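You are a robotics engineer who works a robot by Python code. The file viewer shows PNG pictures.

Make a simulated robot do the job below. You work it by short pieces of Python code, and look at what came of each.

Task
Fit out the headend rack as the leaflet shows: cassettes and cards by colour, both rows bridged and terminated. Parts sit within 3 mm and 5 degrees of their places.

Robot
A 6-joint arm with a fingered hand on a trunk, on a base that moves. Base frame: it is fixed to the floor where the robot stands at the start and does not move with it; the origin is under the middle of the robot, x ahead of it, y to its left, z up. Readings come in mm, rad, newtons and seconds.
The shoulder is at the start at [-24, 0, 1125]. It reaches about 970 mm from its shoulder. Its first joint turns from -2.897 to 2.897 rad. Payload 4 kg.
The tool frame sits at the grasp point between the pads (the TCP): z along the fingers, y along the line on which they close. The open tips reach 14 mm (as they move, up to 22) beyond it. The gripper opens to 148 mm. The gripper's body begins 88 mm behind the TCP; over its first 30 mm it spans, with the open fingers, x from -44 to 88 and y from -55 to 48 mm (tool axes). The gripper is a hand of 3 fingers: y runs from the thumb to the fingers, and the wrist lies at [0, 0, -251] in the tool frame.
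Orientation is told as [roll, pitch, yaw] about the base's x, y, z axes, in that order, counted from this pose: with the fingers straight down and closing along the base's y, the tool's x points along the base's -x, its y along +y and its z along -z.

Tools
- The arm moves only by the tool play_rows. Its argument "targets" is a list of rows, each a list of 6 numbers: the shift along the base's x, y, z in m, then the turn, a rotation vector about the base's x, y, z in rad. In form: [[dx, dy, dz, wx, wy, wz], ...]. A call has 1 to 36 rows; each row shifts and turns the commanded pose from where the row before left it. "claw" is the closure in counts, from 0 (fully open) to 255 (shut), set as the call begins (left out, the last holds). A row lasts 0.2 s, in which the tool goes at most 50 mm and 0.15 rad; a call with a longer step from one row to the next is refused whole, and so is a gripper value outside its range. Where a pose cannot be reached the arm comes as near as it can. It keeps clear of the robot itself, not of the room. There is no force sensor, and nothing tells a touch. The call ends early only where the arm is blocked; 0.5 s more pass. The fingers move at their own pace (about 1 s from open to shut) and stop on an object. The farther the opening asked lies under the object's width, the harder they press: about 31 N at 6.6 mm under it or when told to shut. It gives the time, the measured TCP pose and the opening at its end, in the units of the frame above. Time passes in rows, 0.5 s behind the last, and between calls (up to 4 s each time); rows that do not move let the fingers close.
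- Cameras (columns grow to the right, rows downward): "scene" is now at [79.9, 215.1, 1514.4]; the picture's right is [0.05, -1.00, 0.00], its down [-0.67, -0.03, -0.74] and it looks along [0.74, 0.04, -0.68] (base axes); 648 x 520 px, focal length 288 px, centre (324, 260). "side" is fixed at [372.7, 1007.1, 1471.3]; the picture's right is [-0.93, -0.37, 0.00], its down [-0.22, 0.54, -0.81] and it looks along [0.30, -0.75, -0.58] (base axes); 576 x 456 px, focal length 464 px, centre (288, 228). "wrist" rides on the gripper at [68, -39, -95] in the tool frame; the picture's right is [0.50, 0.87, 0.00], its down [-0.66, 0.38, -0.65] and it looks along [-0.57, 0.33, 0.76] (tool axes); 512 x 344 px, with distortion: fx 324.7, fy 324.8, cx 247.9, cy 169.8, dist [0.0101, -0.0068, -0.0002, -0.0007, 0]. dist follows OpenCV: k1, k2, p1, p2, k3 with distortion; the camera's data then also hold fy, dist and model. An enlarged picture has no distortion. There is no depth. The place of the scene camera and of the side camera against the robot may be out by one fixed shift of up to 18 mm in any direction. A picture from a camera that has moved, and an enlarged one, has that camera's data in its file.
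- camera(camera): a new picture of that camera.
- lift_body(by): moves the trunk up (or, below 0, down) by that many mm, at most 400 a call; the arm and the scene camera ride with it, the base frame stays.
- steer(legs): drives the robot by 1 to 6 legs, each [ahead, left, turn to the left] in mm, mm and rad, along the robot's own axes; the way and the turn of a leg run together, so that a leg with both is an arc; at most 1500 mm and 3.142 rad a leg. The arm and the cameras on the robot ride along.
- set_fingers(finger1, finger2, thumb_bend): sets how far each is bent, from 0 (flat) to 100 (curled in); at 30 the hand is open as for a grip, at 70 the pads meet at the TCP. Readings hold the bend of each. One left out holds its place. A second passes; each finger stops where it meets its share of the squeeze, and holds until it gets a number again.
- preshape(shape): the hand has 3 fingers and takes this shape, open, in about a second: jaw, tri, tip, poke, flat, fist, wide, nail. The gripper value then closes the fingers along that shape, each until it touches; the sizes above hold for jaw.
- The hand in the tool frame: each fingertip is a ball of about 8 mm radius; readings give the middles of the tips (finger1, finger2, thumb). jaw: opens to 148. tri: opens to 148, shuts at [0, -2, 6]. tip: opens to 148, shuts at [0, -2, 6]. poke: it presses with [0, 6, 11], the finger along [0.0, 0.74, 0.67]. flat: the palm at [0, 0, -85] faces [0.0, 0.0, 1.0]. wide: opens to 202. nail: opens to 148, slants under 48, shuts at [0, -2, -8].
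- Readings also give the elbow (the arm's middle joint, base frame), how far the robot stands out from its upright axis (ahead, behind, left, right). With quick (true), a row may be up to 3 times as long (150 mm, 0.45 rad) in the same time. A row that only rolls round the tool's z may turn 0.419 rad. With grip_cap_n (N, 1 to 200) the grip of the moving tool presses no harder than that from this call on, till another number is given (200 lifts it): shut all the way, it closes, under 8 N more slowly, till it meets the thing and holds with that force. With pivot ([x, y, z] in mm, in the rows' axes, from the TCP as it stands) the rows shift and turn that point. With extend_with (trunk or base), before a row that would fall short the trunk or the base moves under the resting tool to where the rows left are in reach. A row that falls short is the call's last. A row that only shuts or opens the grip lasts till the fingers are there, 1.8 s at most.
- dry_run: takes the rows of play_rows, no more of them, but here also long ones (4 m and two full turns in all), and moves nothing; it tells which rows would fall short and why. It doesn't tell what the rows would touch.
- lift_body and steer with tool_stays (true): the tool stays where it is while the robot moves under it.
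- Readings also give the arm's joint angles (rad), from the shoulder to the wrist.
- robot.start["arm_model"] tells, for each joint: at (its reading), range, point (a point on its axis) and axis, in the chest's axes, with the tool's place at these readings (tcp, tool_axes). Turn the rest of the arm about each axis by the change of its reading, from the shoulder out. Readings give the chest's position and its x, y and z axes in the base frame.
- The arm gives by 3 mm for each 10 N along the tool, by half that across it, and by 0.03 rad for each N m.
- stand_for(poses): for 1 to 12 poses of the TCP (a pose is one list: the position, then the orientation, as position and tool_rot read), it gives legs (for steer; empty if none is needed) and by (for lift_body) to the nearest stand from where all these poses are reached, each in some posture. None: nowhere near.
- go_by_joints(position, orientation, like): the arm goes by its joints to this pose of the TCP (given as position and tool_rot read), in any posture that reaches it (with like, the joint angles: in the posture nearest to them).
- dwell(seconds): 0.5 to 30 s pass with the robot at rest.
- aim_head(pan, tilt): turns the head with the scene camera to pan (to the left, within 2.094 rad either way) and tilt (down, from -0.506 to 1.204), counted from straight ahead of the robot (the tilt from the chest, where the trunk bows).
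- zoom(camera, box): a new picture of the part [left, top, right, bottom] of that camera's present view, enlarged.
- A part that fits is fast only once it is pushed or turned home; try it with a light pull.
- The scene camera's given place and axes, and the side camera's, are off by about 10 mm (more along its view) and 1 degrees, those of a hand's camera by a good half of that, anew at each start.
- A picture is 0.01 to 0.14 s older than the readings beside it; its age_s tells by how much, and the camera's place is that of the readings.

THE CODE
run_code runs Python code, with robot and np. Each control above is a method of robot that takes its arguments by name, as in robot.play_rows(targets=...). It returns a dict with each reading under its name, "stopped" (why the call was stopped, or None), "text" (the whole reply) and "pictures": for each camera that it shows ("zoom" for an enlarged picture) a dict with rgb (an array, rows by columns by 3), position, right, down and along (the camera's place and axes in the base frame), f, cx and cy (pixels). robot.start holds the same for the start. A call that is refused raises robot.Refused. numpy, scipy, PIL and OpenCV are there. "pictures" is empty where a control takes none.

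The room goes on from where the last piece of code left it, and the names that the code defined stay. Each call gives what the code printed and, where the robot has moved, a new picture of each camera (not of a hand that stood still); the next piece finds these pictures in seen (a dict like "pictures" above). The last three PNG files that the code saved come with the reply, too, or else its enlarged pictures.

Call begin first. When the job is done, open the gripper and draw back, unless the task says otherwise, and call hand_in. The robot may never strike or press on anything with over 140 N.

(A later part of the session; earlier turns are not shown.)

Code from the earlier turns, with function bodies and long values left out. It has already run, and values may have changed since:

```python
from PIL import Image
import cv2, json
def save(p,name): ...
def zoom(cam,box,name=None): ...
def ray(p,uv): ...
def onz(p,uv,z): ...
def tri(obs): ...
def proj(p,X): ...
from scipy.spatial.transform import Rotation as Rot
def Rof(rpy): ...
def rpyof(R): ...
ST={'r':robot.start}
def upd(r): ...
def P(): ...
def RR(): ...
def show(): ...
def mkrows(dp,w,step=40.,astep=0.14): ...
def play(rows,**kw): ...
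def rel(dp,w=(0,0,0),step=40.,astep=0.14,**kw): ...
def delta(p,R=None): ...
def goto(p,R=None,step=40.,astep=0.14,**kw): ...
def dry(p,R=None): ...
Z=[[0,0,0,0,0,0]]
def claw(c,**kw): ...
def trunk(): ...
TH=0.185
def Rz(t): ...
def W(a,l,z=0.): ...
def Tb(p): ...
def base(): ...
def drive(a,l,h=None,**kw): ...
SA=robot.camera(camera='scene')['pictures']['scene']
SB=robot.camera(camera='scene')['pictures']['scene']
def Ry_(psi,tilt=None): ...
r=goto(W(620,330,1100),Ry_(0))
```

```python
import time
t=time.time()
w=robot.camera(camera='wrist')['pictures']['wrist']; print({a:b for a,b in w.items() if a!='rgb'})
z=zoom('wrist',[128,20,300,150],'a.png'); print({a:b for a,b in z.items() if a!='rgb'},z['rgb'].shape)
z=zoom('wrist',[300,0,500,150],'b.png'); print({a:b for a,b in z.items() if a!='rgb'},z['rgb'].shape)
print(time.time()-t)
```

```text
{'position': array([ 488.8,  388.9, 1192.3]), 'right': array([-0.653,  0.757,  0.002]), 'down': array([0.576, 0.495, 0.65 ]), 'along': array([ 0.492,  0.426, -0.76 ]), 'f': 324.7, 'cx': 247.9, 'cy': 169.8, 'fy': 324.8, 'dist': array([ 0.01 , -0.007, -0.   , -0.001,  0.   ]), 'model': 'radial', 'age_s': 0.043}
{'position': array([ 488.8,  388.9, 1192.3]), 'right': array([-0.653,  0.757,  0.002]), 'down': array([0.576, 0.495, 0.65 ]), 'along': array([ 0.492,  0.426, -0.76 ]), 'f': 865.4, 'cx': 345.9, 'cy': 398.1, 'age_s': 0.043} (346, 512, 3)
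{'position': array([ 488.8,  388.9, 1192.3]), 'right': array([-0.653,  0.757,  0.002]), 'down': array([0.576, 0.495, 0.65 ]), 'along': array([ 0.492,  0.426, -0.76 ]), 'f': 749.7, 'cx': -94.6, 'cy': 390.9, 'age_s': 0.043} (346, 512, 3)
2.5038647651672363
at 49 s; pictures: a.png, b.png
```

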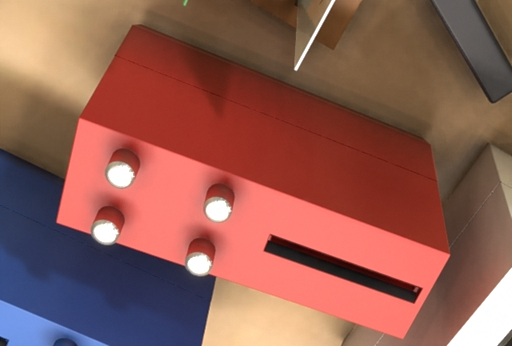

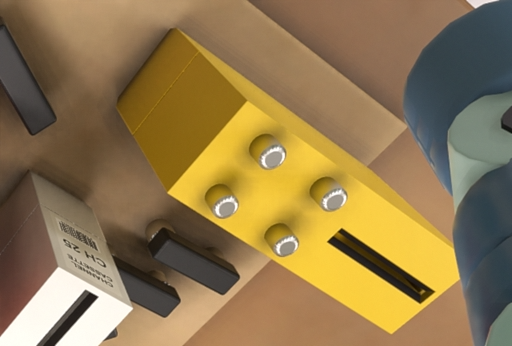

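```python
def mosaic(k=2,box=None,cam='wrist'):
    # undistorted virtual picture at k times; box in plain-picture pixels
    Wd,Ht={'wrist':(512,344),'scene':(648,520),'side':(576,456)}[cam]
    if box is None: box=[0,0,Wd,Ht]
    l,t,r_,b=box; tw,th=Wd/k,Ht/k
    nx=max(1,int(np.ceil((r_-l)/tw/0.999-1e-2))); ny=max(1,int(np.ceil((b-t)/th/0.999-1e-2)))
    xs=np.linspace(l,r_-tw,nx) if nx>1 else [min(max(0,(l+r_-tw)/2),Wd-tw)]
    ys=np.linspace(t,b-th,ny) if ny>1 else [min(max(0,(t+b-th)/2),Ht-th)]
    tiles=[zoom(cam,[x,y,x+tw,y+th]) for y in ys for x in xs]
    if len(tiles)==1: out=dict(tiles[0])
    else:
        f=tiles[0]['f']
        lo=np.min([[-z['cx']/z['f'],-z['cy']/z['f']] for z in tiles],0)
        hi=np.max([[(z['rgb'].shape[1]-1-z['cx'])/z['f'],(z['rgb'].shape[0]-1-z['cy'])/z['f']] for z in tiles],0)
        cx,cy=-lo*f; w_,h_=((hi-lo)*f+1).astype(int)
        acc=np.zeros((h_,w_,3),np.float32);wt=np.zeros((h_,w_),np.float32)
        for z in tiles:
            s=f/z['f']; M=np.array([[s,0,cx-s*z['cx']],[0,s,cy-s*z['cy']]])
            im=cv2.warpAffine(z['rgb'].astype(np.float32),M,(int(w_),int(h_)),flags=cv2.INTER_CUBIC,borderMode=cv2.BORDER_REPLICATE)
            m=cv2.warpAffine(np.ones(z['rgb'].shape[:2],np.float32),M,(int(w_),int(h_)))
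            m=cv2.GaussianBlur(m,(0,0),1.5)**4+1e-9*0
            acc+=im*m[...,None];wt+=m
        out=dict(tiles[0]); out['rgb']=np.clip(acc/np.maximum(wt,1e-6)[...,None],0,255).astype(np.uint8); out['cx']=cx;out['cy']=cy
    out['tcp']=P();out['R']=RR();out['q']=np.array(ST['r']['joint angles']); out['tips']=np.array(ST['r']['fingertips'])
    return out
print(repr(w['right'].tolist()),w['position'].tolist())
CAL=[]
for (a,l,z,psi,tilt) in [(700,300,1030,0.0,None),(690,330,1040,0.8,None),(690,300,1020,-0.8,None),(690,310,1050,-1.6,None)]:
    R=Ry_(psi,tilt); t=dry(W(a,l,z),R)
    if not t.startswith('every'): print(t); continue
    goto(W(a,l,z),R); m=mosaic(2); CAL.append(m); show()
    # camera in tool frame
    Rc=np.stack([m['right'],m['down'],m['along']],1); print(m['R'].T@(m['position']-m['tcp']),(m['R'].T@Rc).T.ravel())
save(CAL[0],'a.png');save(CAL[-1],'b.png')
```

```text
[-0.6534, 0.7571, 0.0016] [488.8, 388.9, 1192.3]
t 50.2 pos [634.1, 422.9, 1030.0] rot [-0.001, 0.001, 0.179] w 147.5 bend [30.0, 30.0, 30.0] q [0.068, 0.56, 0.0, 1.562, 0.005, 0.955, -1.634] base [87.8, 354.3, 0.194] elbow [332.0, 388.7, 1449.9]
[ 67.082 -38.38  -94.795] [ 0.501  0.866 -0.001 -0.654  0.378 -0.655 -0.567  0.329  0.755]
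t 51.7 pos [614.3, 452.6, 1042.8] rot [0.006, -0.007, 0.99] w 147.5 bend [30.0, 30.0, 30.0] q [0.012, 0.506, 0.0, 1.618, 0.01, 0.949, -2.391] base [87.8, 354.3, 0.194] elbow [318.0, 397.3, 1464.2]
[ 67.191 -38.94  -94.408] [ 0.501  0.865  0.001 -0.656  0.381 -0.652 -0.565  0.326  0.758]
t 54.5 pos [625.8, 420.8, 1018.5] rot [-0.002, -0.002, -0.617] w 147.5 bend [30.0, 30.0, 30.0] q [0.07, 0.553, 0.0, 1.613, 0.003, 0.908, -0.838] base [87.8, 354.3, 0.194] elbow [331.2, 388.0, 1450.7]
[ 67.71  -39.284 -94.657] [ 0.5    0.866 -0.001 -0.655  0.377 -0.654 -0.566  0.328  0.756]
t 56.1 pos [619.3, 431.8, 1048.5] rot [-0.001, 0.004, -1.415] w 147.5 bend [30.0, 30.0, 30.0] q [0.052, 0.503, 0.0, 1.602, 0.007, 0.97, -0.023] base [87.8, 354.3, 0.194] elbow [314.4, 388.5, 1465.7]
[ 66.769 -38.661 -95.095] [ 0.498  0.867 -0.    -0.654  0.376 -0.656 -0.569  0.327  0.755]
at 56 s; pictures: scene, wrist, side, a.png, b.png
```

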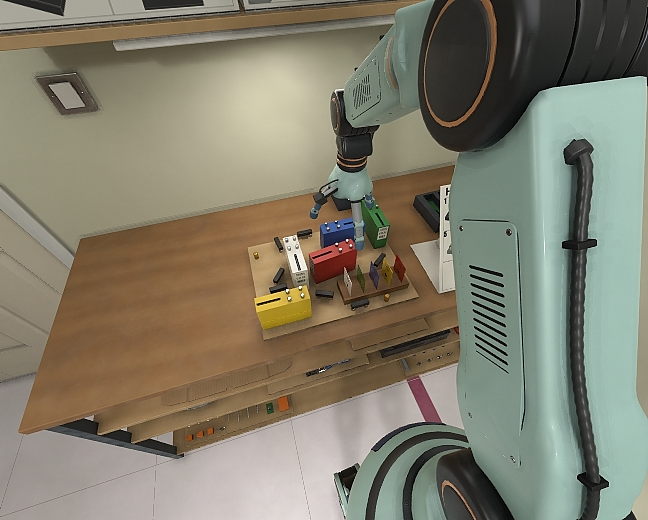

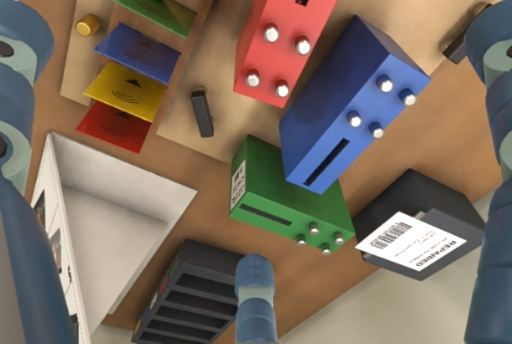

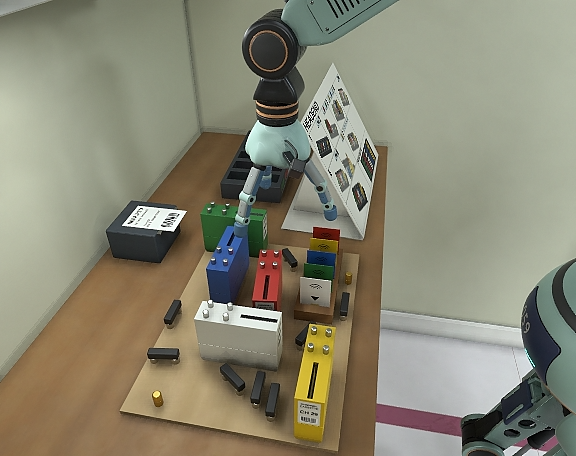

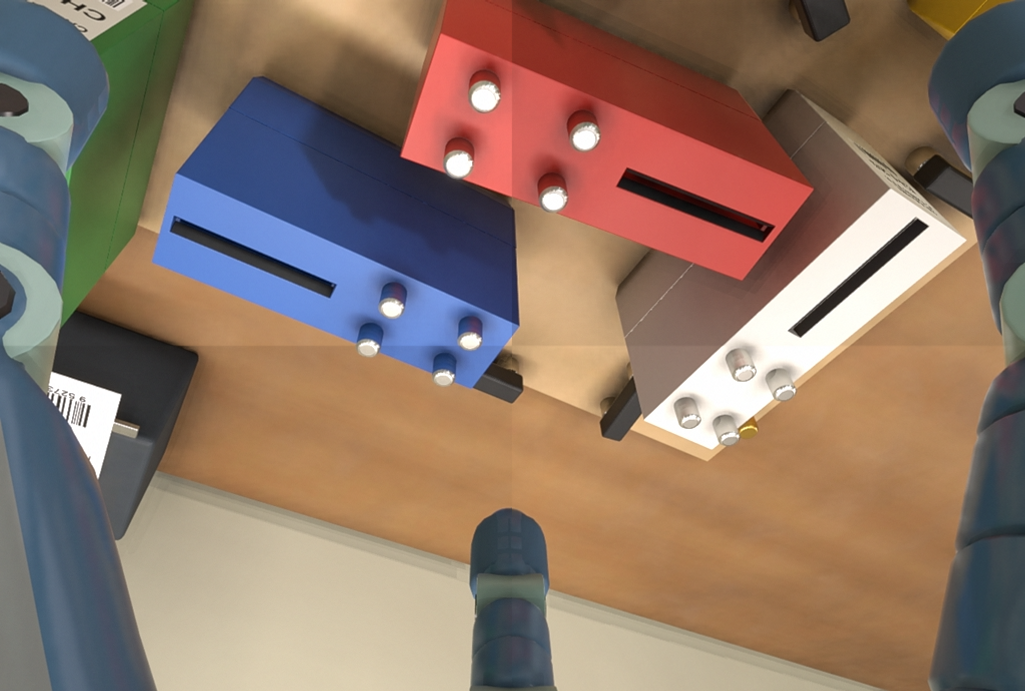

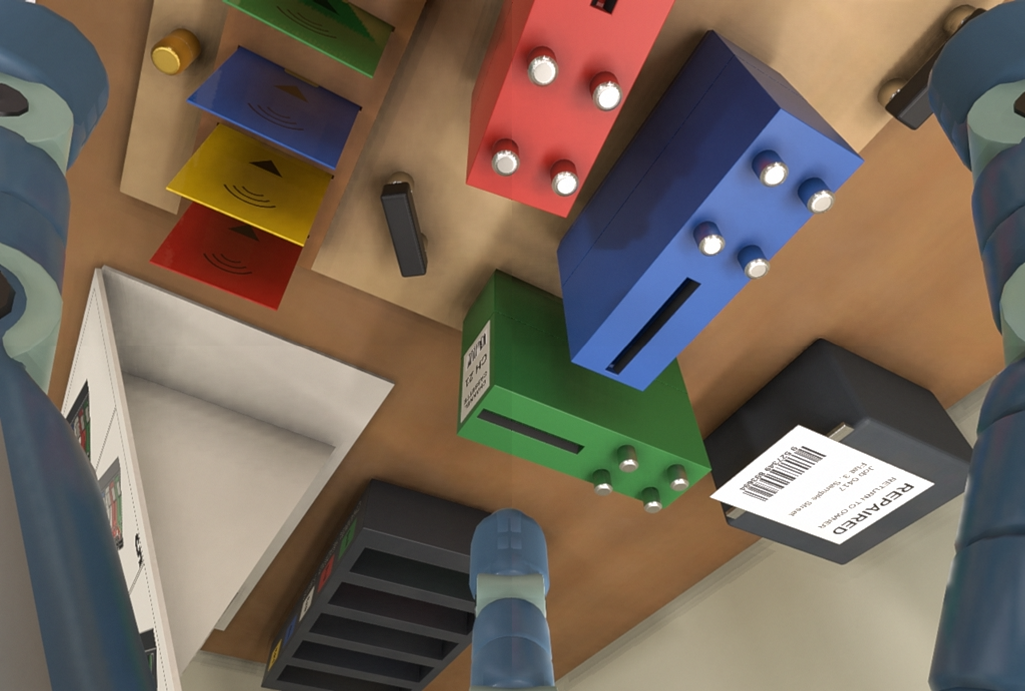

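```python
for (a,l,z,psi,tilt) in [(720,320,1040,-2.4,None),(740,320,1030,-3.2,None),(720,300,1040,-4.0,None),(760,300,1030,-3.2,[0,-0.25,0]),(700,370,1040,-2.4,[0.25,0,0]),(680,400,1040,-1.6,[0.3,0.0,0]),(650,350,1040,-0.8,[0.0,0.2,0]),(680,330,1060,0.0,[0.,0.3,0])]:
    R=Ry_(psi,tilt); t=dry(W(a,l,z),R)
    if not t.startswith('every'): print(t); continue
    goto(W(a,l,z),R); m=mosaic(2); CAL.append(m); show()
    Rc=np.stack([m['right'],m['down'],m['along']],1); print(m['R'].T@(m['position']-m['tcp']),(m['R'].T@Rc).T.ravel())
save(CAL[5],'a.png');save(CAL[-1],'b.png')
```

```text
t 57.6 pos [649.2, 446.8, 1041.1] rot [-0.006, -0.003, -2.216] w 147.5 bend [30.0, 30.0, 30.0] q [0.031, 0.593, 0.0, 1.464, 0.005, 1.023, 0.799] base [87.8, 354.3, 0.194] elbow [339.8, 397.7, 1442.5]
[ 68.289 -38.67  -95.375] [ 0.5    0.866 -0.002 -0.656  0.377 -0.654 -0.566  0.328  0.757]
t 59.1 pos [669.1, 450.5, 1030.7] rot [0.008, 0.002, -3.013] w 147.5 bend [30.0, 30.0, 30.0] q [0.028, 0.653, 0.0, 1.388, -0.005, 1.035, 1.607] base [87.8, 354.3, 0.194] elbow [356.1, 401.3, 1428.6]
[ 68.386 -37.714 -94.868] [ 0.499  0.866  0.003 -0.654  0.379 -0.655 -0.569  0.325  0.756]
t 60.7 pos [650.7, 426.7, 1038.5] rot [-0.008, -0.001, 2.464] w 147.5 bend [30.0, 30.0, 30.0] q [0.068, 0.588, 0.0, 1.48, 0.01, 1.002, 2.363] base [87.8, 354.3, 0.194] elbow [343.4, 387.1, 1444.3]
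[ 68.567 -41.137 -96.443] [ 0.499  0.867 -0.002 -0.656  0.376 -0.655 -0.567  0.328  0.756]
t 62.3 pos [693.3, 435.0, 1031.5] rot [-0.003, 0.251, -3.01] w 147.5 bend [30.0, 30.0, 30.0] q [0.065, 0.562, 0.0, 1.581, 0.014, 0.681, 1.555] base [87.8, 354.3, 0.194] elbow [334.0, 391.9, 1449.8]
[ 66.872 -38.824 -95.16 ] [ 0.499  0.867  0.001 -0.655  0.378 -0.654 -0.568  0.325  0.756]
t 64.0 pos [618.1, 491.8, 1041.1] rot [-0.185, 0.166, -2.233] w 147.5 bend [30.0, 30.0, 30.0] q [0.054, 0.55, 0.0, 1.571, 0.304, 0.99, 0.611] base [87.8, 354.3, 0.194] elbow [330.2, 393.9, 1453.3]
[ 67.078 -38.429 -93.607] [ 0.497  0.868  0.001 -0.656  0.377 -0.654 -0.568  0.325  0.756]
t 65.5 pos [595.5, 519.2, 1037.9] rot [-0.006, 0.3, -1.408] w 147.5 bend [30.0, 30.0, 30.0] q [0.019, 0.513, 0.0, 1.658, 0.375, 0.944, -0.222] base [87.8, 354.3, 0.194] elbow [317.7, 397.5, 1461.6]
[ 67.922 -40.147 -95.149] [ 0.501  0.866  0.002 -0.655  0.38  -0.653 -0.566  0.326  0.757]
t 67.3 pos [575.8, 462.9, 1041.5] rot [-0.153, 0.138, -0.632] w 147.5 bend [30.0, 30.0, 30.0] q [-0.024, 0.553, 0.0, 1.557, -0.003, 1.171, -0.735] base [87.8, 354.3, 0.194] elbow [325.8, 407.7, 1453.8]
[ 67.838 -38.902 -93.976] [ 0.501  0.866  0.001 -0.655  0.379 -0.653 -0.566  0.326  0.757]
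t 69.0 pos [606.2, 447.9, 1058.7] rot [0.0, 0.303, 0.185] w 147.5 bend [30.0, 30.0, 30.0] q [0.012, 0.672, 0.0, 1.299, -0.002, 1.408, -1.58] base [87.8, 354.3, 0.194] elbow [360.7, 405.4, 1419.6]
[ 65.09  -37.975 -95.739] [ 0.501  0.865 -0.    -0.655  0.379 -0.654 -0.566  0.328  0.757]
at 69 s; pictures: scene, wrist, side, a.png, b.png
```

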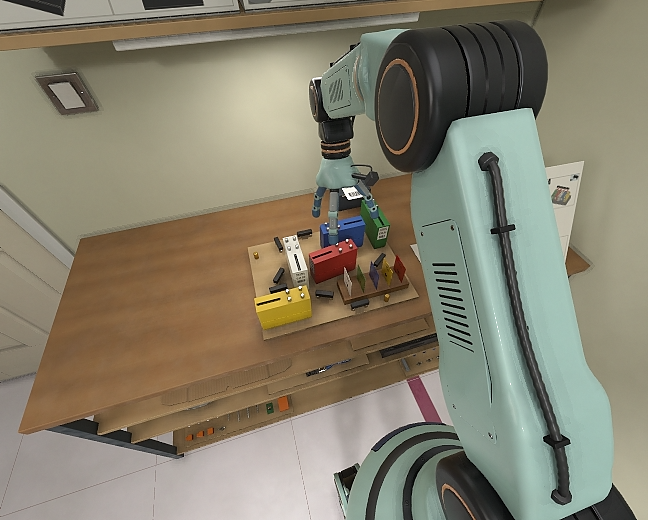

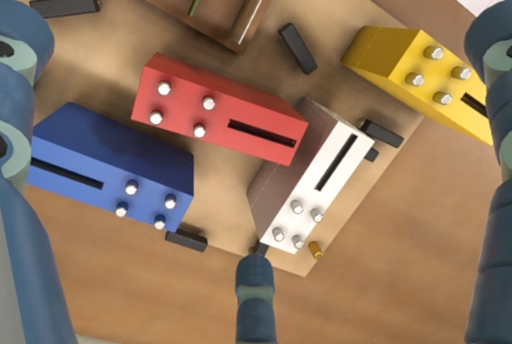

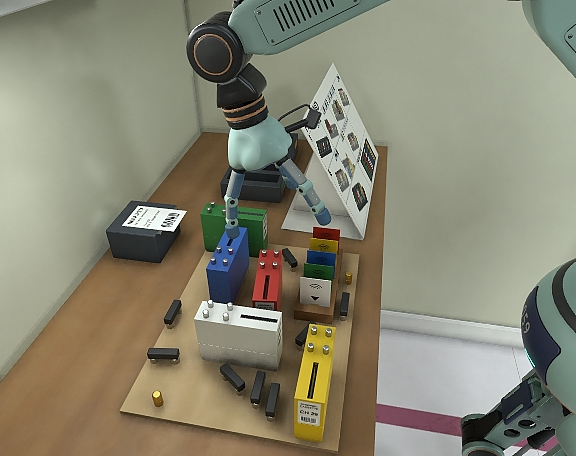

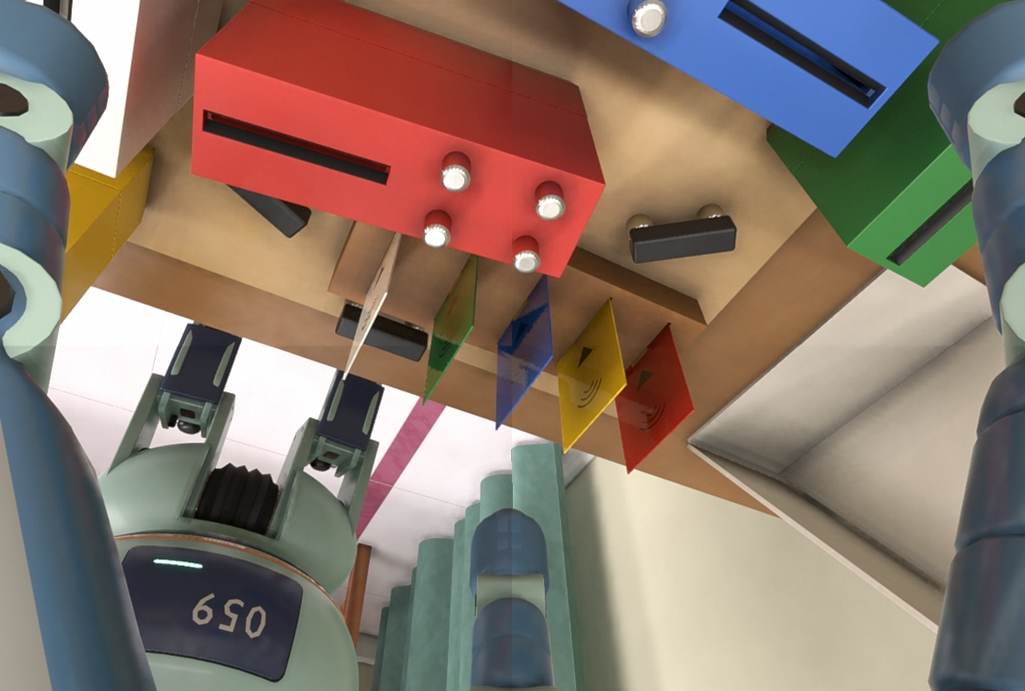

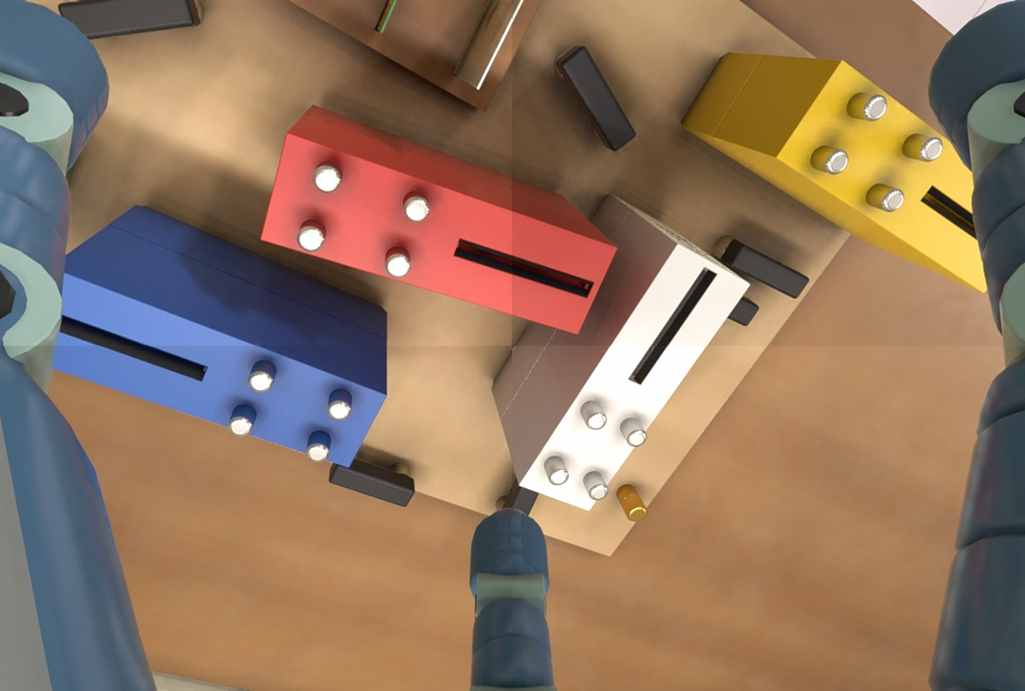

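```python
from scipy.optimize import least_squares
from scipy import ndimage as ndi
def orth(M):
    U,_,Vt=np.linalg.svd(M); return U@Vt
def rawcam(m): return orth(np.stack([m['right'],m['down'],m['along']],1)),np.array(m['position'],float)
HE=np.zeros(6)
def camof(m,he=None,d=None):
    he=HE if he is None else he
    Rc,pc=rawcam(m)
    pc=pc+Rc@he[:3]; Rc=Rc@Rot.from_rotvec(he[3:]).as_matrix()
    if d is not None: pc=pc+d[:3]; Rc=Rot.from_rotvec(d[3:]).as_matrix()@Rc
    return Rc,pc
def pj(m,X,cam=None):
    Rc,pc=camof(m) if cam is None else cam
    c=(np.atleast_2d(X)-pc)@Rc
    return np.stack([m['cx']+m['f']*c[:,0]/c[:,2],m['cy']+m['f']*c[:,1]/c[:,2]],1)
def fix(m):
    Rc,pc=camof(m); o=dict(m); o['position']=pc;o['right'],o['down'],o['along']=Rc.T; return o
picks=[(0,'red',1,-1,440,33),(0,'red',1,1,401,156),(0,'red',-1,-1,813,188),(0,'red',-1,1,742,279),
(0,'blue',-1,1,176,173),(0,'blue',-1,-1,153,263),(0,'blue',1,1,519,325),(0,'blue',1,-1,473,388),
(0,'white',-1,-1,890,190),(0,'white',-1,1,965,239),(0,'white',1,-1,644,419),
(3,'red',1,-1,467,183),(3,'red',1,1,566,217),(3,'blue',-1,1,571,361),(3,'blue',-1,-1,643,391),(3,'blue',1,1,780,107),(3,'blue',1,-1,864,159),
(5,'red',-1,1,196,52),(5,'red',-1,-1,192,174),(5,'red',1,1,605,183),(5,'red',1,-1,560,278),(5,'blue',-1,-1,938,42),(5,'blue',-1,1,836,157),
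(11,'red',1,-1,287,133),(11,'red',1,1,262,238),(11,'red',-1,-1,617,246),(11,'red',-1,1,579,333),(11,'blue',1,1,387,393),(11,'blue',1,-1,349,466),
(11,'white',-1,-1,677,243),(11,'white',-1,1,750,285),(11,'white',1,-1,520,486),(11,'white',1,1,589,510)]
names=['red','blue','white']
def res(x):
    he=x[:6];L,Wd,zt=x[6:9];out=[]
    for v,n,sx,sy,u,vv in picks:
        i=names.index(n);px,py,yaw=x[9+3*i:12+3*i]
        X=np.array([px,py,zt])+Rz(yaw)@np.array([sx*L/2,sy*Wd/2,0])
        out+=list(pj(CAL[v],X,camof(CAL[v],he))[0]-[u,vv])
    return np.array(out+list(he[:3]/10)+list(he[3:]/0.02))
x0=np.r_[np.zeros(6),120,40,930,W(690,330)[:2],TH-1.57,W(780,280)[:2],TH+1.57,W(720,430)[:2],TH]
s=least_squares(res,x0,x_scale='jac');print(s.x,np.sqrt(np.mean(s.fun**2)));print(s.fun.reshape(-1,2).T.round(1))
HE=s.x[:6].copy(); zt=s.x[8]
CP={n:s.x[9+3*i:12+3*i].copy() for i,n in enumerate(names)}
m=fix(CAL[5]);m0=fix(CAL[0]);m11=fix(CAL[11])
def loc(n,X): return Rz(-CP[n][2])@(X-np.r_[CP[n][:2],zt])
for uv in [(203,110),(203,131),(392,165),(386,186)]: print('slot',loc('red',onz(m,uv,zt)))
for a,b,c in [((455,177),(584,135),(416,208)),((550,206),(485,95),(327,178)),((437,235),None,None),((526,261),None,None)]:
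    pass
print(loc('red',tri([(m,(455.5,177)),(m0,(552,198)),(m11,(398,264))])[0]))
print(loc('red',tri([(m,(550,206)),(m0,(459,163)),(m11,(311,237))])[0]))
print(loc('red',tri([(m,(437,235)),(m0,(584,135)),(m11,(416,208))])[0]))
print(loc('red',tri([(m,(526,261)),(m0,(485,95)),(m11,(327,178))])[0]))
print('yellow',[Tb(onz(m11,uv,zt)) for uv in [(841,60),(777,156),(985,291)]])
m3=fix(CAL[3]); print('green',[Tb(onz(m3,uv,zt)) for uv in [(458,434),(487,392),(710,468),(670,510)]])
X,e=tri([(m0,(709,460)),(m11,(610,556))]);print('tray corner',Tb(X),e)
print('red bottom', [loc('red',onz(m11,(313,105),z)) for z in (835,840,845,850)])
```

```text
[ -5.018  -1.112   2.433  -0.001   0.003   0.002 131.229  39.975 923.847 628.854 463.118  -1.248 728.182 422.406   1.763 633.586 570.441   0.182] 0.9247211179835141
[[ 0.9  0.1 -0.5 -1.1 -0.1 -0.3  0.8 -0.9 -1.  -0.9 -0.4  0.7  1.7  1.6  1.5  0.6  0.8 -1.  -1.5 -0.  -0.8 -0.2 -1.2 -0.  -1.2  0.7 -1.   0.4  0.4
   1.7  0.6  0.1  0.4 -0.5  0.2  0.1]
 [ 0.  -0.5 -0.3 -0.5 -0.8 -1.9 -2.1 -2.  -1.3  0.5 -0.1  1.5  0.8  1.  -0.1  1.1  0.8  1.8 -0.2  1.6 -0.8 -1.   0.1 -1.   0.7  0.9  0.3  0.7  0.1
   1.  -0.9 -0.4  0.6 -0.1 -0.   0.1]]
slot [-62.685   3.47    0.   ]
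slot [-62.386  -3.498   0.   ]
slot [-3.522  4.186  0.   ]
slot [-3.731 -3.845  0.   ]
[16.478 11.258  9.091]
[48.623 11.097  9.01 ]
[ 16.587 -11.158   9.104]
[ 48.71  -11.348   9.315]
yellow [array([575.365, 439.448, 923.847]), array([614.67 , 439.691, 923.847]), array([614.429, 571.795, 923.847])]
green [array([749.703, 147.021, 923.847]), array([748.655, 180.262, 923.847]), array([879.699, 185.218, 923.847]), array([884.697, 145.001, 923.847])]
tray corner [878.55  569.027 830.495] [0.58, 0.58]
red bottom [array([ 65.149, -20.004, -88.847]), array([ 64.837, -20.654, -83.847]), array([ 64.525, -21.305, -78.847]), array([ 64.213, -21.956, -73.847])]
at 69 s; pictures: none, as the robot has not moved
```

```python
def prep(m):
    if 'sm' not in m: m['sm']=cv2.GaussianBlur(m['rgb'].astype(np.float32),(0,0),0.8)
    return m['sm']
def find_edges(m,A,B,cam=None,rng=5,step=10,trim=0.06,mask=None,thr=5.,pick='max'):
    """A,B 3D ends. returns measured uv points"""
    Rc,pc=camof(m) if cam is None else cam
    if ((A-pc)@Rc)[2]<15 or ((B-pc)@Rc)[2]<15: return np.zeros((0,2))
    a,b=pj(m,np.array([A,B]),(Rc,pc)); Ln=np.linalg.norm(b-a)
    if Ln<6: return np.zeros((0,2))
    d=(b-a)/Ln;n=np.array([-d[1],d[0]]);N=int(min(60,max(2,Ln/step)))
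    pts=a+np.linspace(trim,1-trim,N)[:,None]*(b-a)
    im=prep(m);H_,W_=im.shape[:2]
    ok=(pts[:,0]>rng+3)&(pts[:,0]<W_-rng-4)&(pts[:,1]>rng+3)&(pts[:,1]<H_-rng-4)
    pts=pts[ok]
    if mask is not None and len(pts): pts=pts[~mask(m,pts)]
    if not len(pts): return np.zeros((0,2))
    ss=np.arange(-rng-1,rng+1.01,0.5);tt=np.arange(-2,2.1,1.)
    G=pts[:,None,None,:]+ss[None,:,None,None]*n+tt[None,None,:,None]*d
    V=np.stack([ndi.map_coordinates(im[...,c],[G[...,1],G[...,0]],order=1,mode='nearest') for c in range(3)],-1).mean(2)
    g=np.linalg.norm(V[:,2:]-V[:,:-2],axis=-1);s2=ss[1:-1]
    out=[]
    for p,gg in zip(pts,g):
        wgt=gg*np.exp(-0.5*(s2/(1.2*rng))**2)
        loc_=[i for i in range(1,len(gg)-1) if gg[i]>=gg[i-1] and gg[i]>=gg[i+1] and gg[i]>thr]
        if not loc_: continue
        i=max(loc_,key=lambda i:wgt[i])
        den=gg[i-1]-2*gg[i]+gg[i+1]; off=0.5*(gg[i-1]-gg[i+1])/den if den<0 else 0
        out.append(p+n*(s2[i]+0.5*off))
    return np.array(out).reshape(-1,2)
def line_res(m,A,B,uv,cam):
    a,b=pj(m,np.array([A,B]),cam);d=(b-a)/np.linalg.norm(b-a);return (uv-a)@np.array([-d[1],d[0]])
def openmask(m,pts):
    x=(pts[:,0]-m['cx'])/m['f']*324.7+247.9;y=(pts[:,1]-m['cy'])/m['f']*324.7+169.8
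    return (x<58)|(x>460)|((y>250)&(x>230)&(x<280))|((y>250)&(x<80))
def rect(x0,x1,y0,y1,z):
    c=np.array([[x0,y0,z],[x1,y0,z],[x1,y1,z],[x0,y1,z]],float);return [(c[i],c[(i+1)%4]) for i in range(4)]
def cas_edges(D): return rect(-D[0]/2,D[0]/2,-D[1]/2,D[1]/2,0)+rect(D[2],D[3],-D[4]/2,D[4]/2,0)
def draw(m,segs,cam=None,col=(0,255,0),im=None,pts=None):
    im=m['rgb'].copy() if im is None else im
    Rc,pc=camof(m) if cam is None else cam
    for A,B in segs:
        if ((A-pc)@Rc)[2]<15 or ((B-pc)@Rc)[2]<15: continue
        a,b=pj(m,np.array([A,B]),(Rc,pc))
        if max(abs(a).max(),abs(b).max())>2e4: continue
        cv2.line(im,tuple((a*16).astype(int).tolist()),tuple((b*16).astype(int).tolist()),col,1,cv2.LINE_AA,4)
    if pts is not None:
        for p in pts: cv2.circle(im,tuple((np.array(p)*16).astype(int).tolist()),24,(255,0,255),-1,cv2.LINE_AA,4)
    return im
def xf(segs,R,p): return [(R@A+p,R@B+p) for A,B in segs]
CP['yellow']=np.r_[W(594.8,505.5)[:2],TH-np.pi/2]; CP['green']=np.r_[W(815,163.5)[:2],TH+0.035]
names=['red','blue','white','yellow','green']
D=np.array([131.2,40,-62.5,-3.6,7.6])
def unpack(x):
    return x[:6],x[6:11],x[11],{n:x[12+3*i:15+3*i] for i,n in enumerate(names)},x[27:].reshape(-1,6)
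x=np.r_[HE,D,zt,np.concatenate([CP[n] for n in names]),np.zeros(6*len(CAL))]
for it,(rng,free) in enumerate([(7,False),(4,False),(3,True),(2.5,True)]):
    he,D,zt,CP,dv=unpack(x);obs=[]
    for v,m in enumerate(CAL):
        cam=camof(m,he,dv[v])
        for n in names:
            for k,(A,B) in enumerate(xf(cas_edges(D),Rz(CP[n][2]),np.r_[CP[n][:2],zt])):
                uv=find_edges(m,A,B,cam,rng=rng,step=20,mask=openmask)
                if len(uv): obs.append((v,n,k,uv))
    def res(x):
        he,D,zt,CP,dv=unpack(x);E={n:xf(cas_edges(D),Rz(CP[n][2]),np.r_[CP[n][:2],zt]) for n in names};C=[camof(m,he,dv[v]) for v,m in enumerate(CAL)]
        r=np.concatenate([line_res(CAL[v],*E[n][k],uv,C[v]) for v,n,k,uv in obs])
        r=np.sign(r)*np.sqrt(np.log1p((r/0.6)**2))*0.6
        return np.r_[r,(dv[:,:3]/(0.5 if free else 0.01)).ravel(),(dv[:,3:]/(0.002 if free else 2e-5)).ravel()]
    s=least_squares(res,x,x_scale='jac',max_nfev=8);x=s.x
    nobs=sum(len(o[3]) for o in obs);print(it,nobs,np.median(abs(s.fun[:nobs])),x[:12])
he,D,zt,CP,dv=unpack(x);print(he[3:]*1000);print(np.c_[dv[:,:3],dv[:,3:]*1000]);print({n:(Tb(np.r_[c[:2],0])[:2],c[2]-TH) for n,c in CP.items()})
```

```text
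0 1845 0.5034627368176539 [ -3.34   -2.374   2.899  -0.005   0.001  -0.005 131.587  40.426 -62.865  -3.899   7.262 923.357]
1 1872 0.49219295309944866 [ -3.251  -2.203   3.002  -0.005   0.     -0.005 131.555  40.404 -62.775  -3.928   7.256 923.436]
2 1841 0.15570540834030544 [ -4.007  -1.257   3.406  -0.001   0.004  -0.005 131.302  40.239 -62.634  -3.925   7.198 923.755]
3 1908 0.14607479099920892 [ -4.039  -1.141   3.343  -0.      0.004  -0.005 131.381  40.249 -62.685  -3.921   7.204 923.574]
[-0.058  3.534 -4.774]
[[ 0.406 -0.134 -0.308 -0.111  1.799 -1.014]
 [-0.333  0.159  0.176  1.418  0.741 -0.342]
 [ 0.025 -0.168 -0.334 -0.21  -0.058  0.878]
 [-0.182  0.284  0.571  0.473 -0.8    0.867]
 [-0.259  0.096 -0.519  0.435  1.061  0.602]
 [-0.164  0.655  0.318  1.558  0.285 -1.036]
 [-0.263 -0.133 -0.655 -1.403 -0.111  2.453]
 [-0.087 -0.439 -0.403  0.127  0.243  0.362]
 [ 0.58   0.255  0.358  1.731 -0.795  1.901]
 [ 0.21  -0.186 -0.25  -1.216  0.129 -2.94 ]
 [ 0.446 -0.017  0.267 -0.4   -1.718 -0.394]
 [-0.379 -0.371  0.78  -1.266 -0.542 -1.028]]
{'red': (array([703.185, 339.776]), np.float64(-1.4275488055595964)), 'blue': (array([793.93 , 282.104]), np.float64(1.577435160244539)), 'white': (array([726.634, 444.043]), np.float64(0.0009960901248619591)), 'yellow': (array([593.994, 505.013]), np.float64(-1.5675514220749107)), 'green': (array([816.576, 166.761]), np.float64(-0.0007708309637617372))}
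at 69 s; pictures: none, as the robot has not moved
```

```python
HE=he.copy()
# camera in tool frame
ts=[];Rs=[]
for m in CAL:
    Rc,pc=rawcam(m); ts.append(m['R'].T@(pc-m['tcp'])); Rs.append(m['R'].T@Rc)
print(np.mean(ts,0),np.std(ts,0)); RCT0=orth(np.mean(Rs,0)); print(RCT0.T)
TCT0=np.array([67.55,-39.0,-95.0])
ang=np.arccos(0.756); d_=np.array([-np.cos(np.pi/6),0.5,0])
al=d_*np.sin(ang)+np.array([0,0,np.cos(ang)]); rt=np.array([0.5,np.cos(np.pi/6),0]); RCT0=np.stack([rt,np.cross(al,rt),al],1); print(RCT0.T)
TCT=TCT0+RCT0@HE[:3]; RCT=RCT0@Rot.from_rotvec(HE[3:]).as_matrix(); print(TCT)
def mv(a,l,z,psi=None,tilt=None,R=None,step=40.,astep=0.14,check=True,**kw):
    if R is None: R=Ry_(psi,tilt) if psi is not None else RR()
    p=W(a,l,z)
    if check:
        t=dry(p,R)
        if not t.startswith('every'): print(t); raise RuntimeError('unreachable')
    return goto(p,R,step,astep,**kw)
def where():
    R=RR(); e=rpyof(Rz(-TH)@R); print('T',Tb(P()).round(1),'rpy',e.round(3),'w',ST['r']['width'],'q',ST['r']['joint angles'],'t',ST['r']['time_s'])
mv(620,400,1130,0.0)
mv(620,630,1130,0.0); where(); print(ST['r']['stands out'])
r=drive(150,-110); where()
r=upd(robot.aim_head(pan=-0.3,tilt=0.9))
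```

```text
[ 67.4   -38.922 -94.939] [0.91  0.893 0.724]
[[ 0.5    0.866  0.   ]
 [-0.655  0.378 -0.654]
 [-0.567  0.327  0.756]]
[[ 0.5    0.866  0.   ]
 [-0.655  0.378 -0.655]
 [-0.567  0.327  0.756]]
[ 64.383 -41.835 -91.726]
T [ 620.3  629.6 1129.1] rpy [0.001 0.001 0.002] w 147.5 q [-0.571, 0.473, 0.0, 1.424, -0.04, 1.189, -0.983] t 71.8
[550.0, 260.0, 351.0, 260.0]
base [ 155.092 -108.48 ] 0.2 t 76.2
T [ 616.4  187.7 1129.5] rpy [ 0.    -0.001  0.007] w 147.5 q [-0.571, 0.471, 0.0, 1.426, -0.038, 1.187, -0.984] t 76.2
at 77 s; pictures: scene, wrist, side
```

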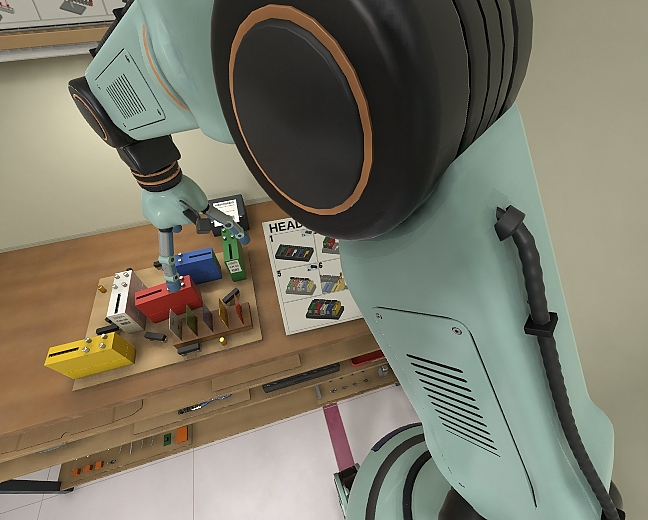

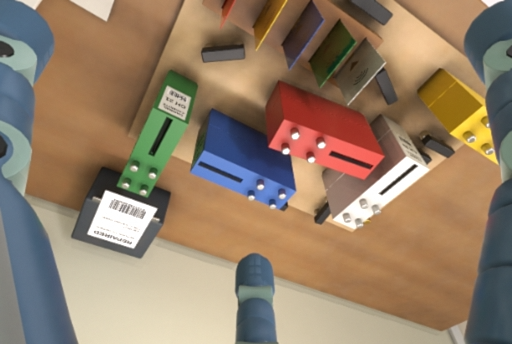

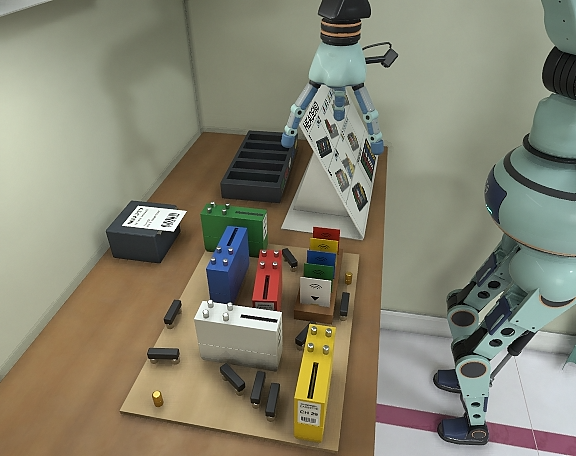

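```python
m=fix(CAL[5]); print([Tb(onz(m,uv,824.5)) for uv in [(95,288),(775,515)]])
m3=fix(CAL[3])
print('leaflet base',[Tb(onz(m3,uv,826)) for uv in [(103,266),(395,383),(218,628)]])
print('rack',[Tb(onz(m3,uv,z)) for uv,z in [((372,479),824.5),((352,533),865),((262,688),865)]])
r=drive(215,-110); where()
m=mosaic(2); 
def fit_cam(m,objs,rngs=(8,4,3),mask=None,sig=(0.7,0.002),step=15,verbose=True):
    d=np.zeros(6)
    for rng in rngs:
        cam=camof(m,None,d);obs=[(A,B,find_edges(m,A,B,cam,rng=rng,step=step,mask=mask)) for A,B in objs];obs=[o for o in obs if len(o[2])]
        def res(d):
            cam=camof(m,None,d);r=np.concatenate([line_res(m,A,B,uv,cam) for A,B,uv in obs]);sc=max(0.6,rng/6)
            return np.r_[np.sign(r)*np.sqrt(np.log1p((r/sc)**2))*sc,d[:3]/sig[0],d[3:]/sig[1]]
        s=least_squares(res,d,x_scale='jac');d=s.x
    if verbose: print('cam d',d[:3].round(2),(d[3:]*1000).round(1),'n',len(s.fun)-6,'med',np.median(abs(s.fun[:-6])).round(2))
    return d
allE=sum([xf(cas_edges(D),Rz(CP[n][2]),np.r_[CP[n][:2],zt]) for n in names],[])
d=fit_cam(m,allE,mask=openmask,sig=(5,0.01))
Image.fromarray(draw(m,allE)).save('a.png')
```

```text
[array([511.175, 457.395, 824.5  ]), array([514.971, -41.911, 824.5  ])]
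leaflet base [array([551.401,  78.75 , 826.   ]), array([736.805,  71.707, 826.   ]), array([ 714.158, -339.963,  826.   ])]
rack [array([762.308, -35.549, 824.5  ]), array([758.673, -51.142, 865.   ]), array([ 776.548, -362.515,  865.   ])]
base [ 215.774 -113.121] 0.2 t 78.7
T [ 675.6  184.9 1130.3] rpy [ 0.    -0.001  0.007] w 147.5 q [-0.571, 0.471, 0.0, 1.426, -0.038, 1.189, -0.984] t 78.7
cam d [-0.51 -1.2   2.2 ] [-0.6 -0.8 -0.3] n 204 med 0.13
at 79 s; pictures: scene, wrist, side, a.png
```

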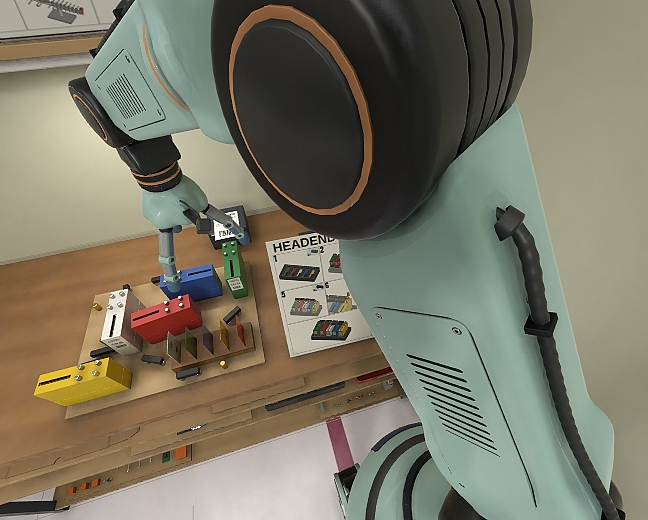

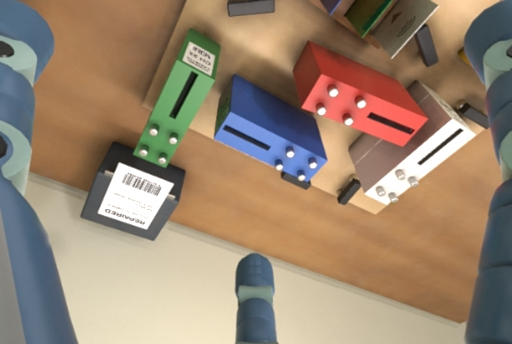

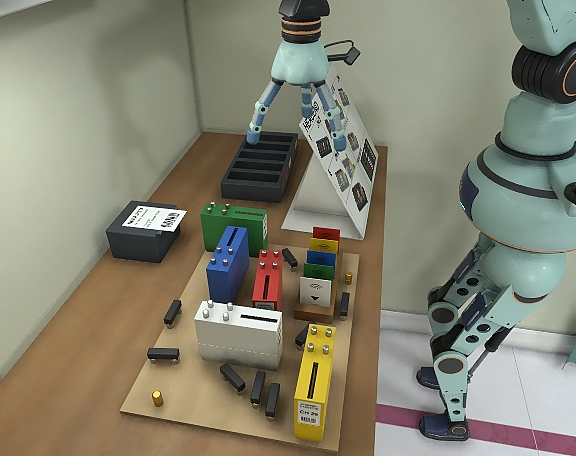

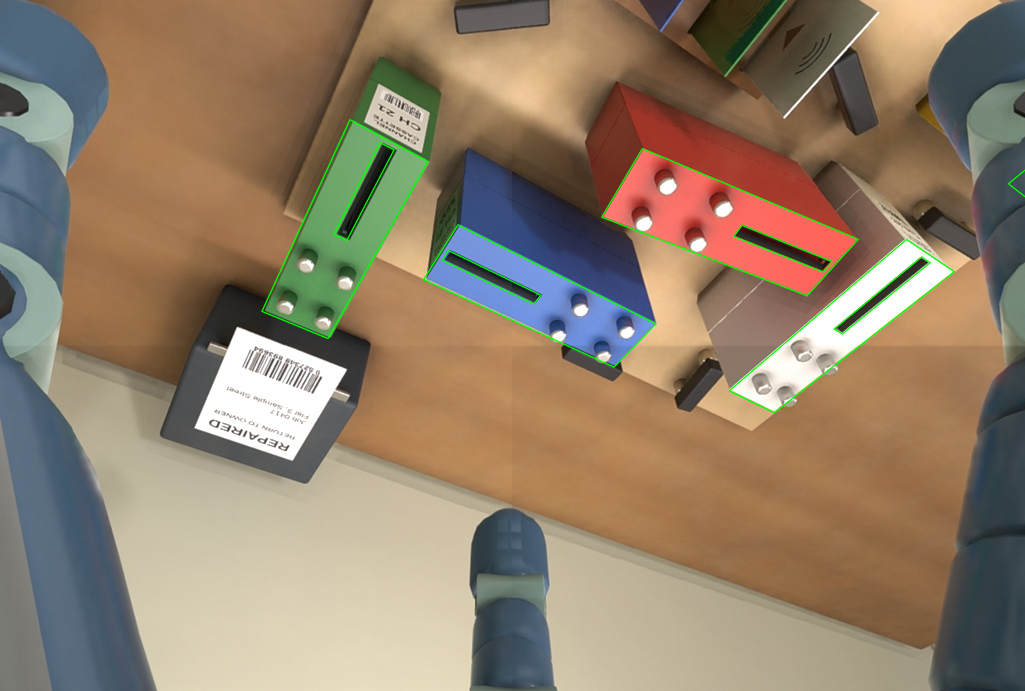

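```python
CAL.append(m)
r=drive(235,-110)
mv(790,190,1040,0.0); where()
m=mosaic(2); CAL.append(m)
mv(840,90,1020,0.0); where()
mv(840,-100,1010,0.0); where()
RK=[mosaic(2)]; save(RK[0],'a.png')
zoom('side',[180,0,400,200],'b.png')
```

```text
base [ 233.599 -109.742] 0.194 t 80.1
T [ 791.   191.9 1042. ] rpy [ 0.     0.003 -0.002] w 147.5 q [-0.485, 0.794, 0.0, 1.101, -0.033, 1.19, -1.063] t 81.6
T [ 841.7   87.  1016.3] rpy [ 0.001 -0.002 -0.   ] w 147.5 q [-0.304, 0.829, 0.0, 1.1, -0.021, 1.147, -1.248] t 82.6
T [ 835.7 -100.  1013.7] rpy [ 0.001 -0.003 -0.   ] w 147.5 q [-0.009, 0.721, 0.0, 1.312, 0.002, 1.037, -1.553] t 84.0
at 84 s; pictures: scene, wrist, side, a.png, b.png
```

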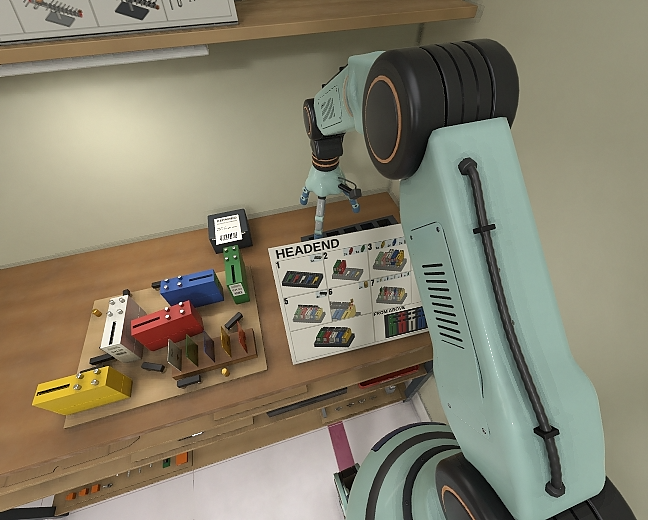

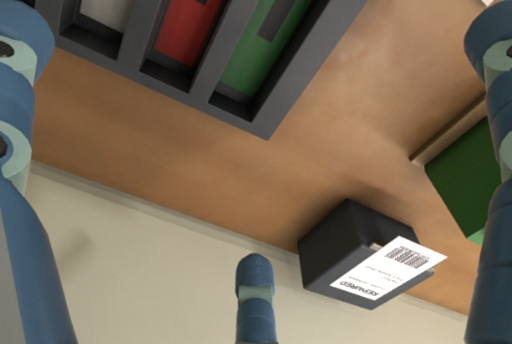

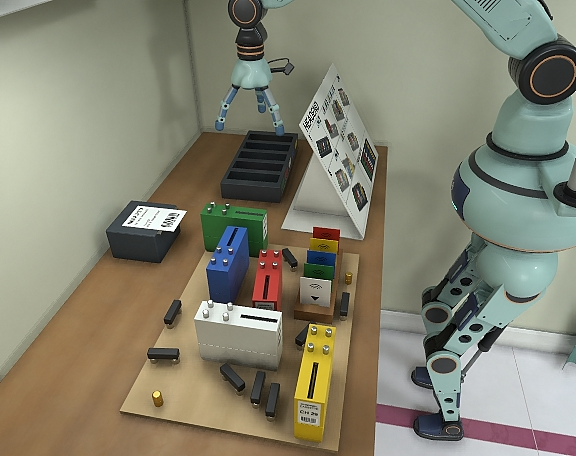

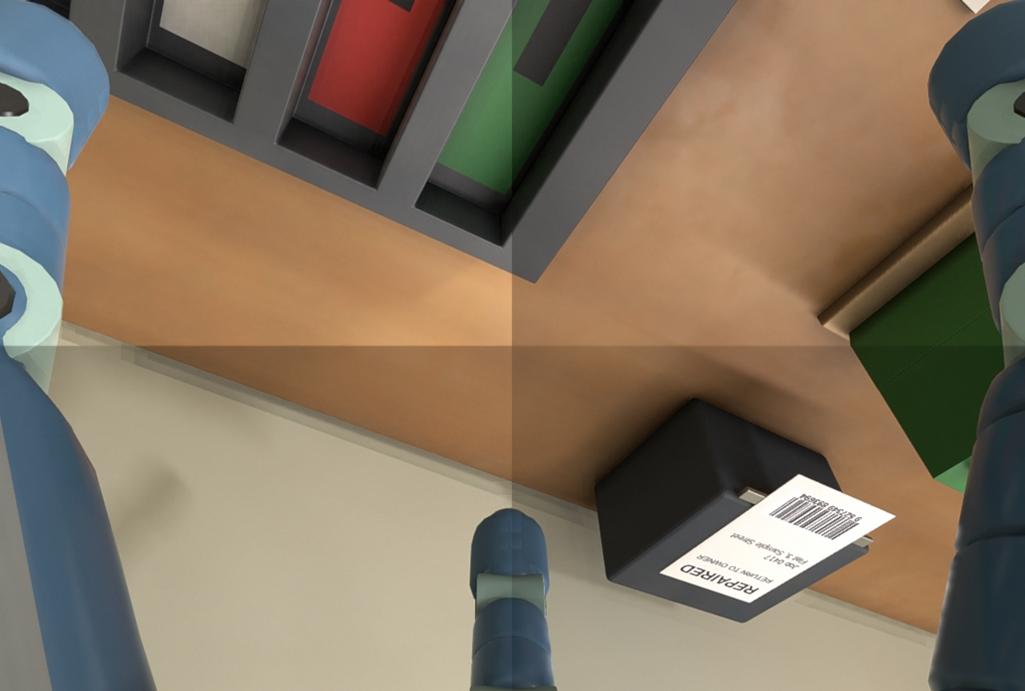

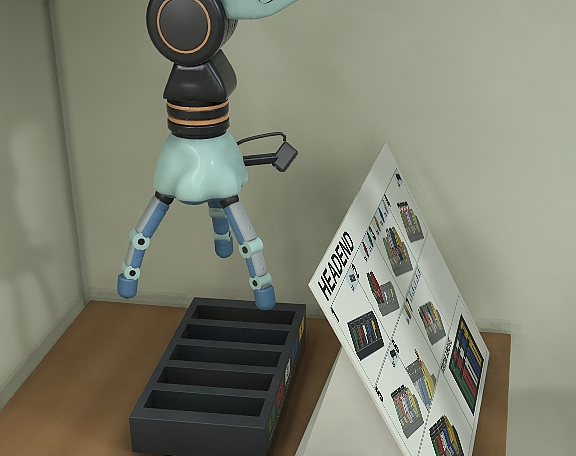

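```python
def tcp_from_cam(m,d=None):
    Rc,pc=camof(m,None,d); R=Rc@RCT.T; return pc-R@TCT,R
def rd():
    c=robot.camera(camera='wrist')['pictures']['wrist']; p,R=tcp_from_cam(c)
    print('read',Tb(P()).round(1),(rpyof(Rz(-TH)@RR())*1000).round(0),'cam',Tb(p).round(1),(rpyof(Rz(-TH)@R)*1000).round(0),ST['r']['chest position'],ST['r']['time_s'])
rd()
for i in range(3): upd(robot.dwell(seconds=1)); rd()
for i in range(2): play(Z); rd()
rel(W(0,-100,0)); rd(); upd(robot.dwell(seconds=1)); rd()
RK.append(mosaic(2))
rel(W(0,-100,0)); rd(); upd(robot.dwell(seconds=1)); rd()
RK.append(mosaic(2))
save(RK[-1],'a.png')
```

```text
read [ 835.7 -100.  1013.7] [ 1. -3. -0.] cam [ 837.2  -98.3 1014.4] [ 2. -3. -1.] [212.3, -73.3, 1172.0] 84.0
read [ 835.9  -99.6 1013.7] [-3. -3.  1.] cam [ 835.4  -97.7 1013.2] [-0. -4. -0.] [212.3, -73.2, 1172.0] 85.0
read [ 835.9  -99.6 1013.7] [-3. -3.  1.] cam [ 835.4  -97.7 1013.2] [-0. -4. -0.] [212.4, -73.3, 1172.0] 86.0
read [ 835.9  -99.6 1013.7] [-3. -3.  1.] cam [ 835.4  -97.7 1013.2] [-0. -4. -0.] [212.4, -73.3, 1172.0] 87.0
read [ 835.9  -99.6 1013.7] [-3. -3.  1.] cam [ 835.4  -97.7 1013.2] [-0. -4. -0.] [212.4, -73.3, 1172.0] 87.2
read [ 835.9  -99.6 1013.7] [-3. -3.  1.] cam [ 835.4  -97.7 1013.2] [-0. -4. -0.] [212.4, -73.3, 1172.0] 87.5
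read [ 836.  -199.3 1012.3] [-0. -4.  1.] cam [ 835.6 -198.9 1012.6] [ 0. -2. -0.] [212.4, -73.4, 1172.0] 88.6
read [ 836.  -198.9 1012.3] [ 1. -6. -0.] cam [ 835.4 -199.4 1012.9] [-2. -3.  0.] [212.3, -73.3, 1172.0] 89.6
read [ 837.2 -302.  1010.4] [ 1. -2. -0.] cam [ 838.4 -300.3 1010.8] [ 2. -3.  1.] [212.4, -73.5, 1172.0] 90.6
read [ 837.5 -300.7 1011.2] [-1. -3. -0.] cam [ 839.1 -300.8 1010.4] [ 1. -3. -2.] [212.3, -73.2, 1172.0] 91.6
at 92 s; pictures: scene, wrist, side, a.png
```

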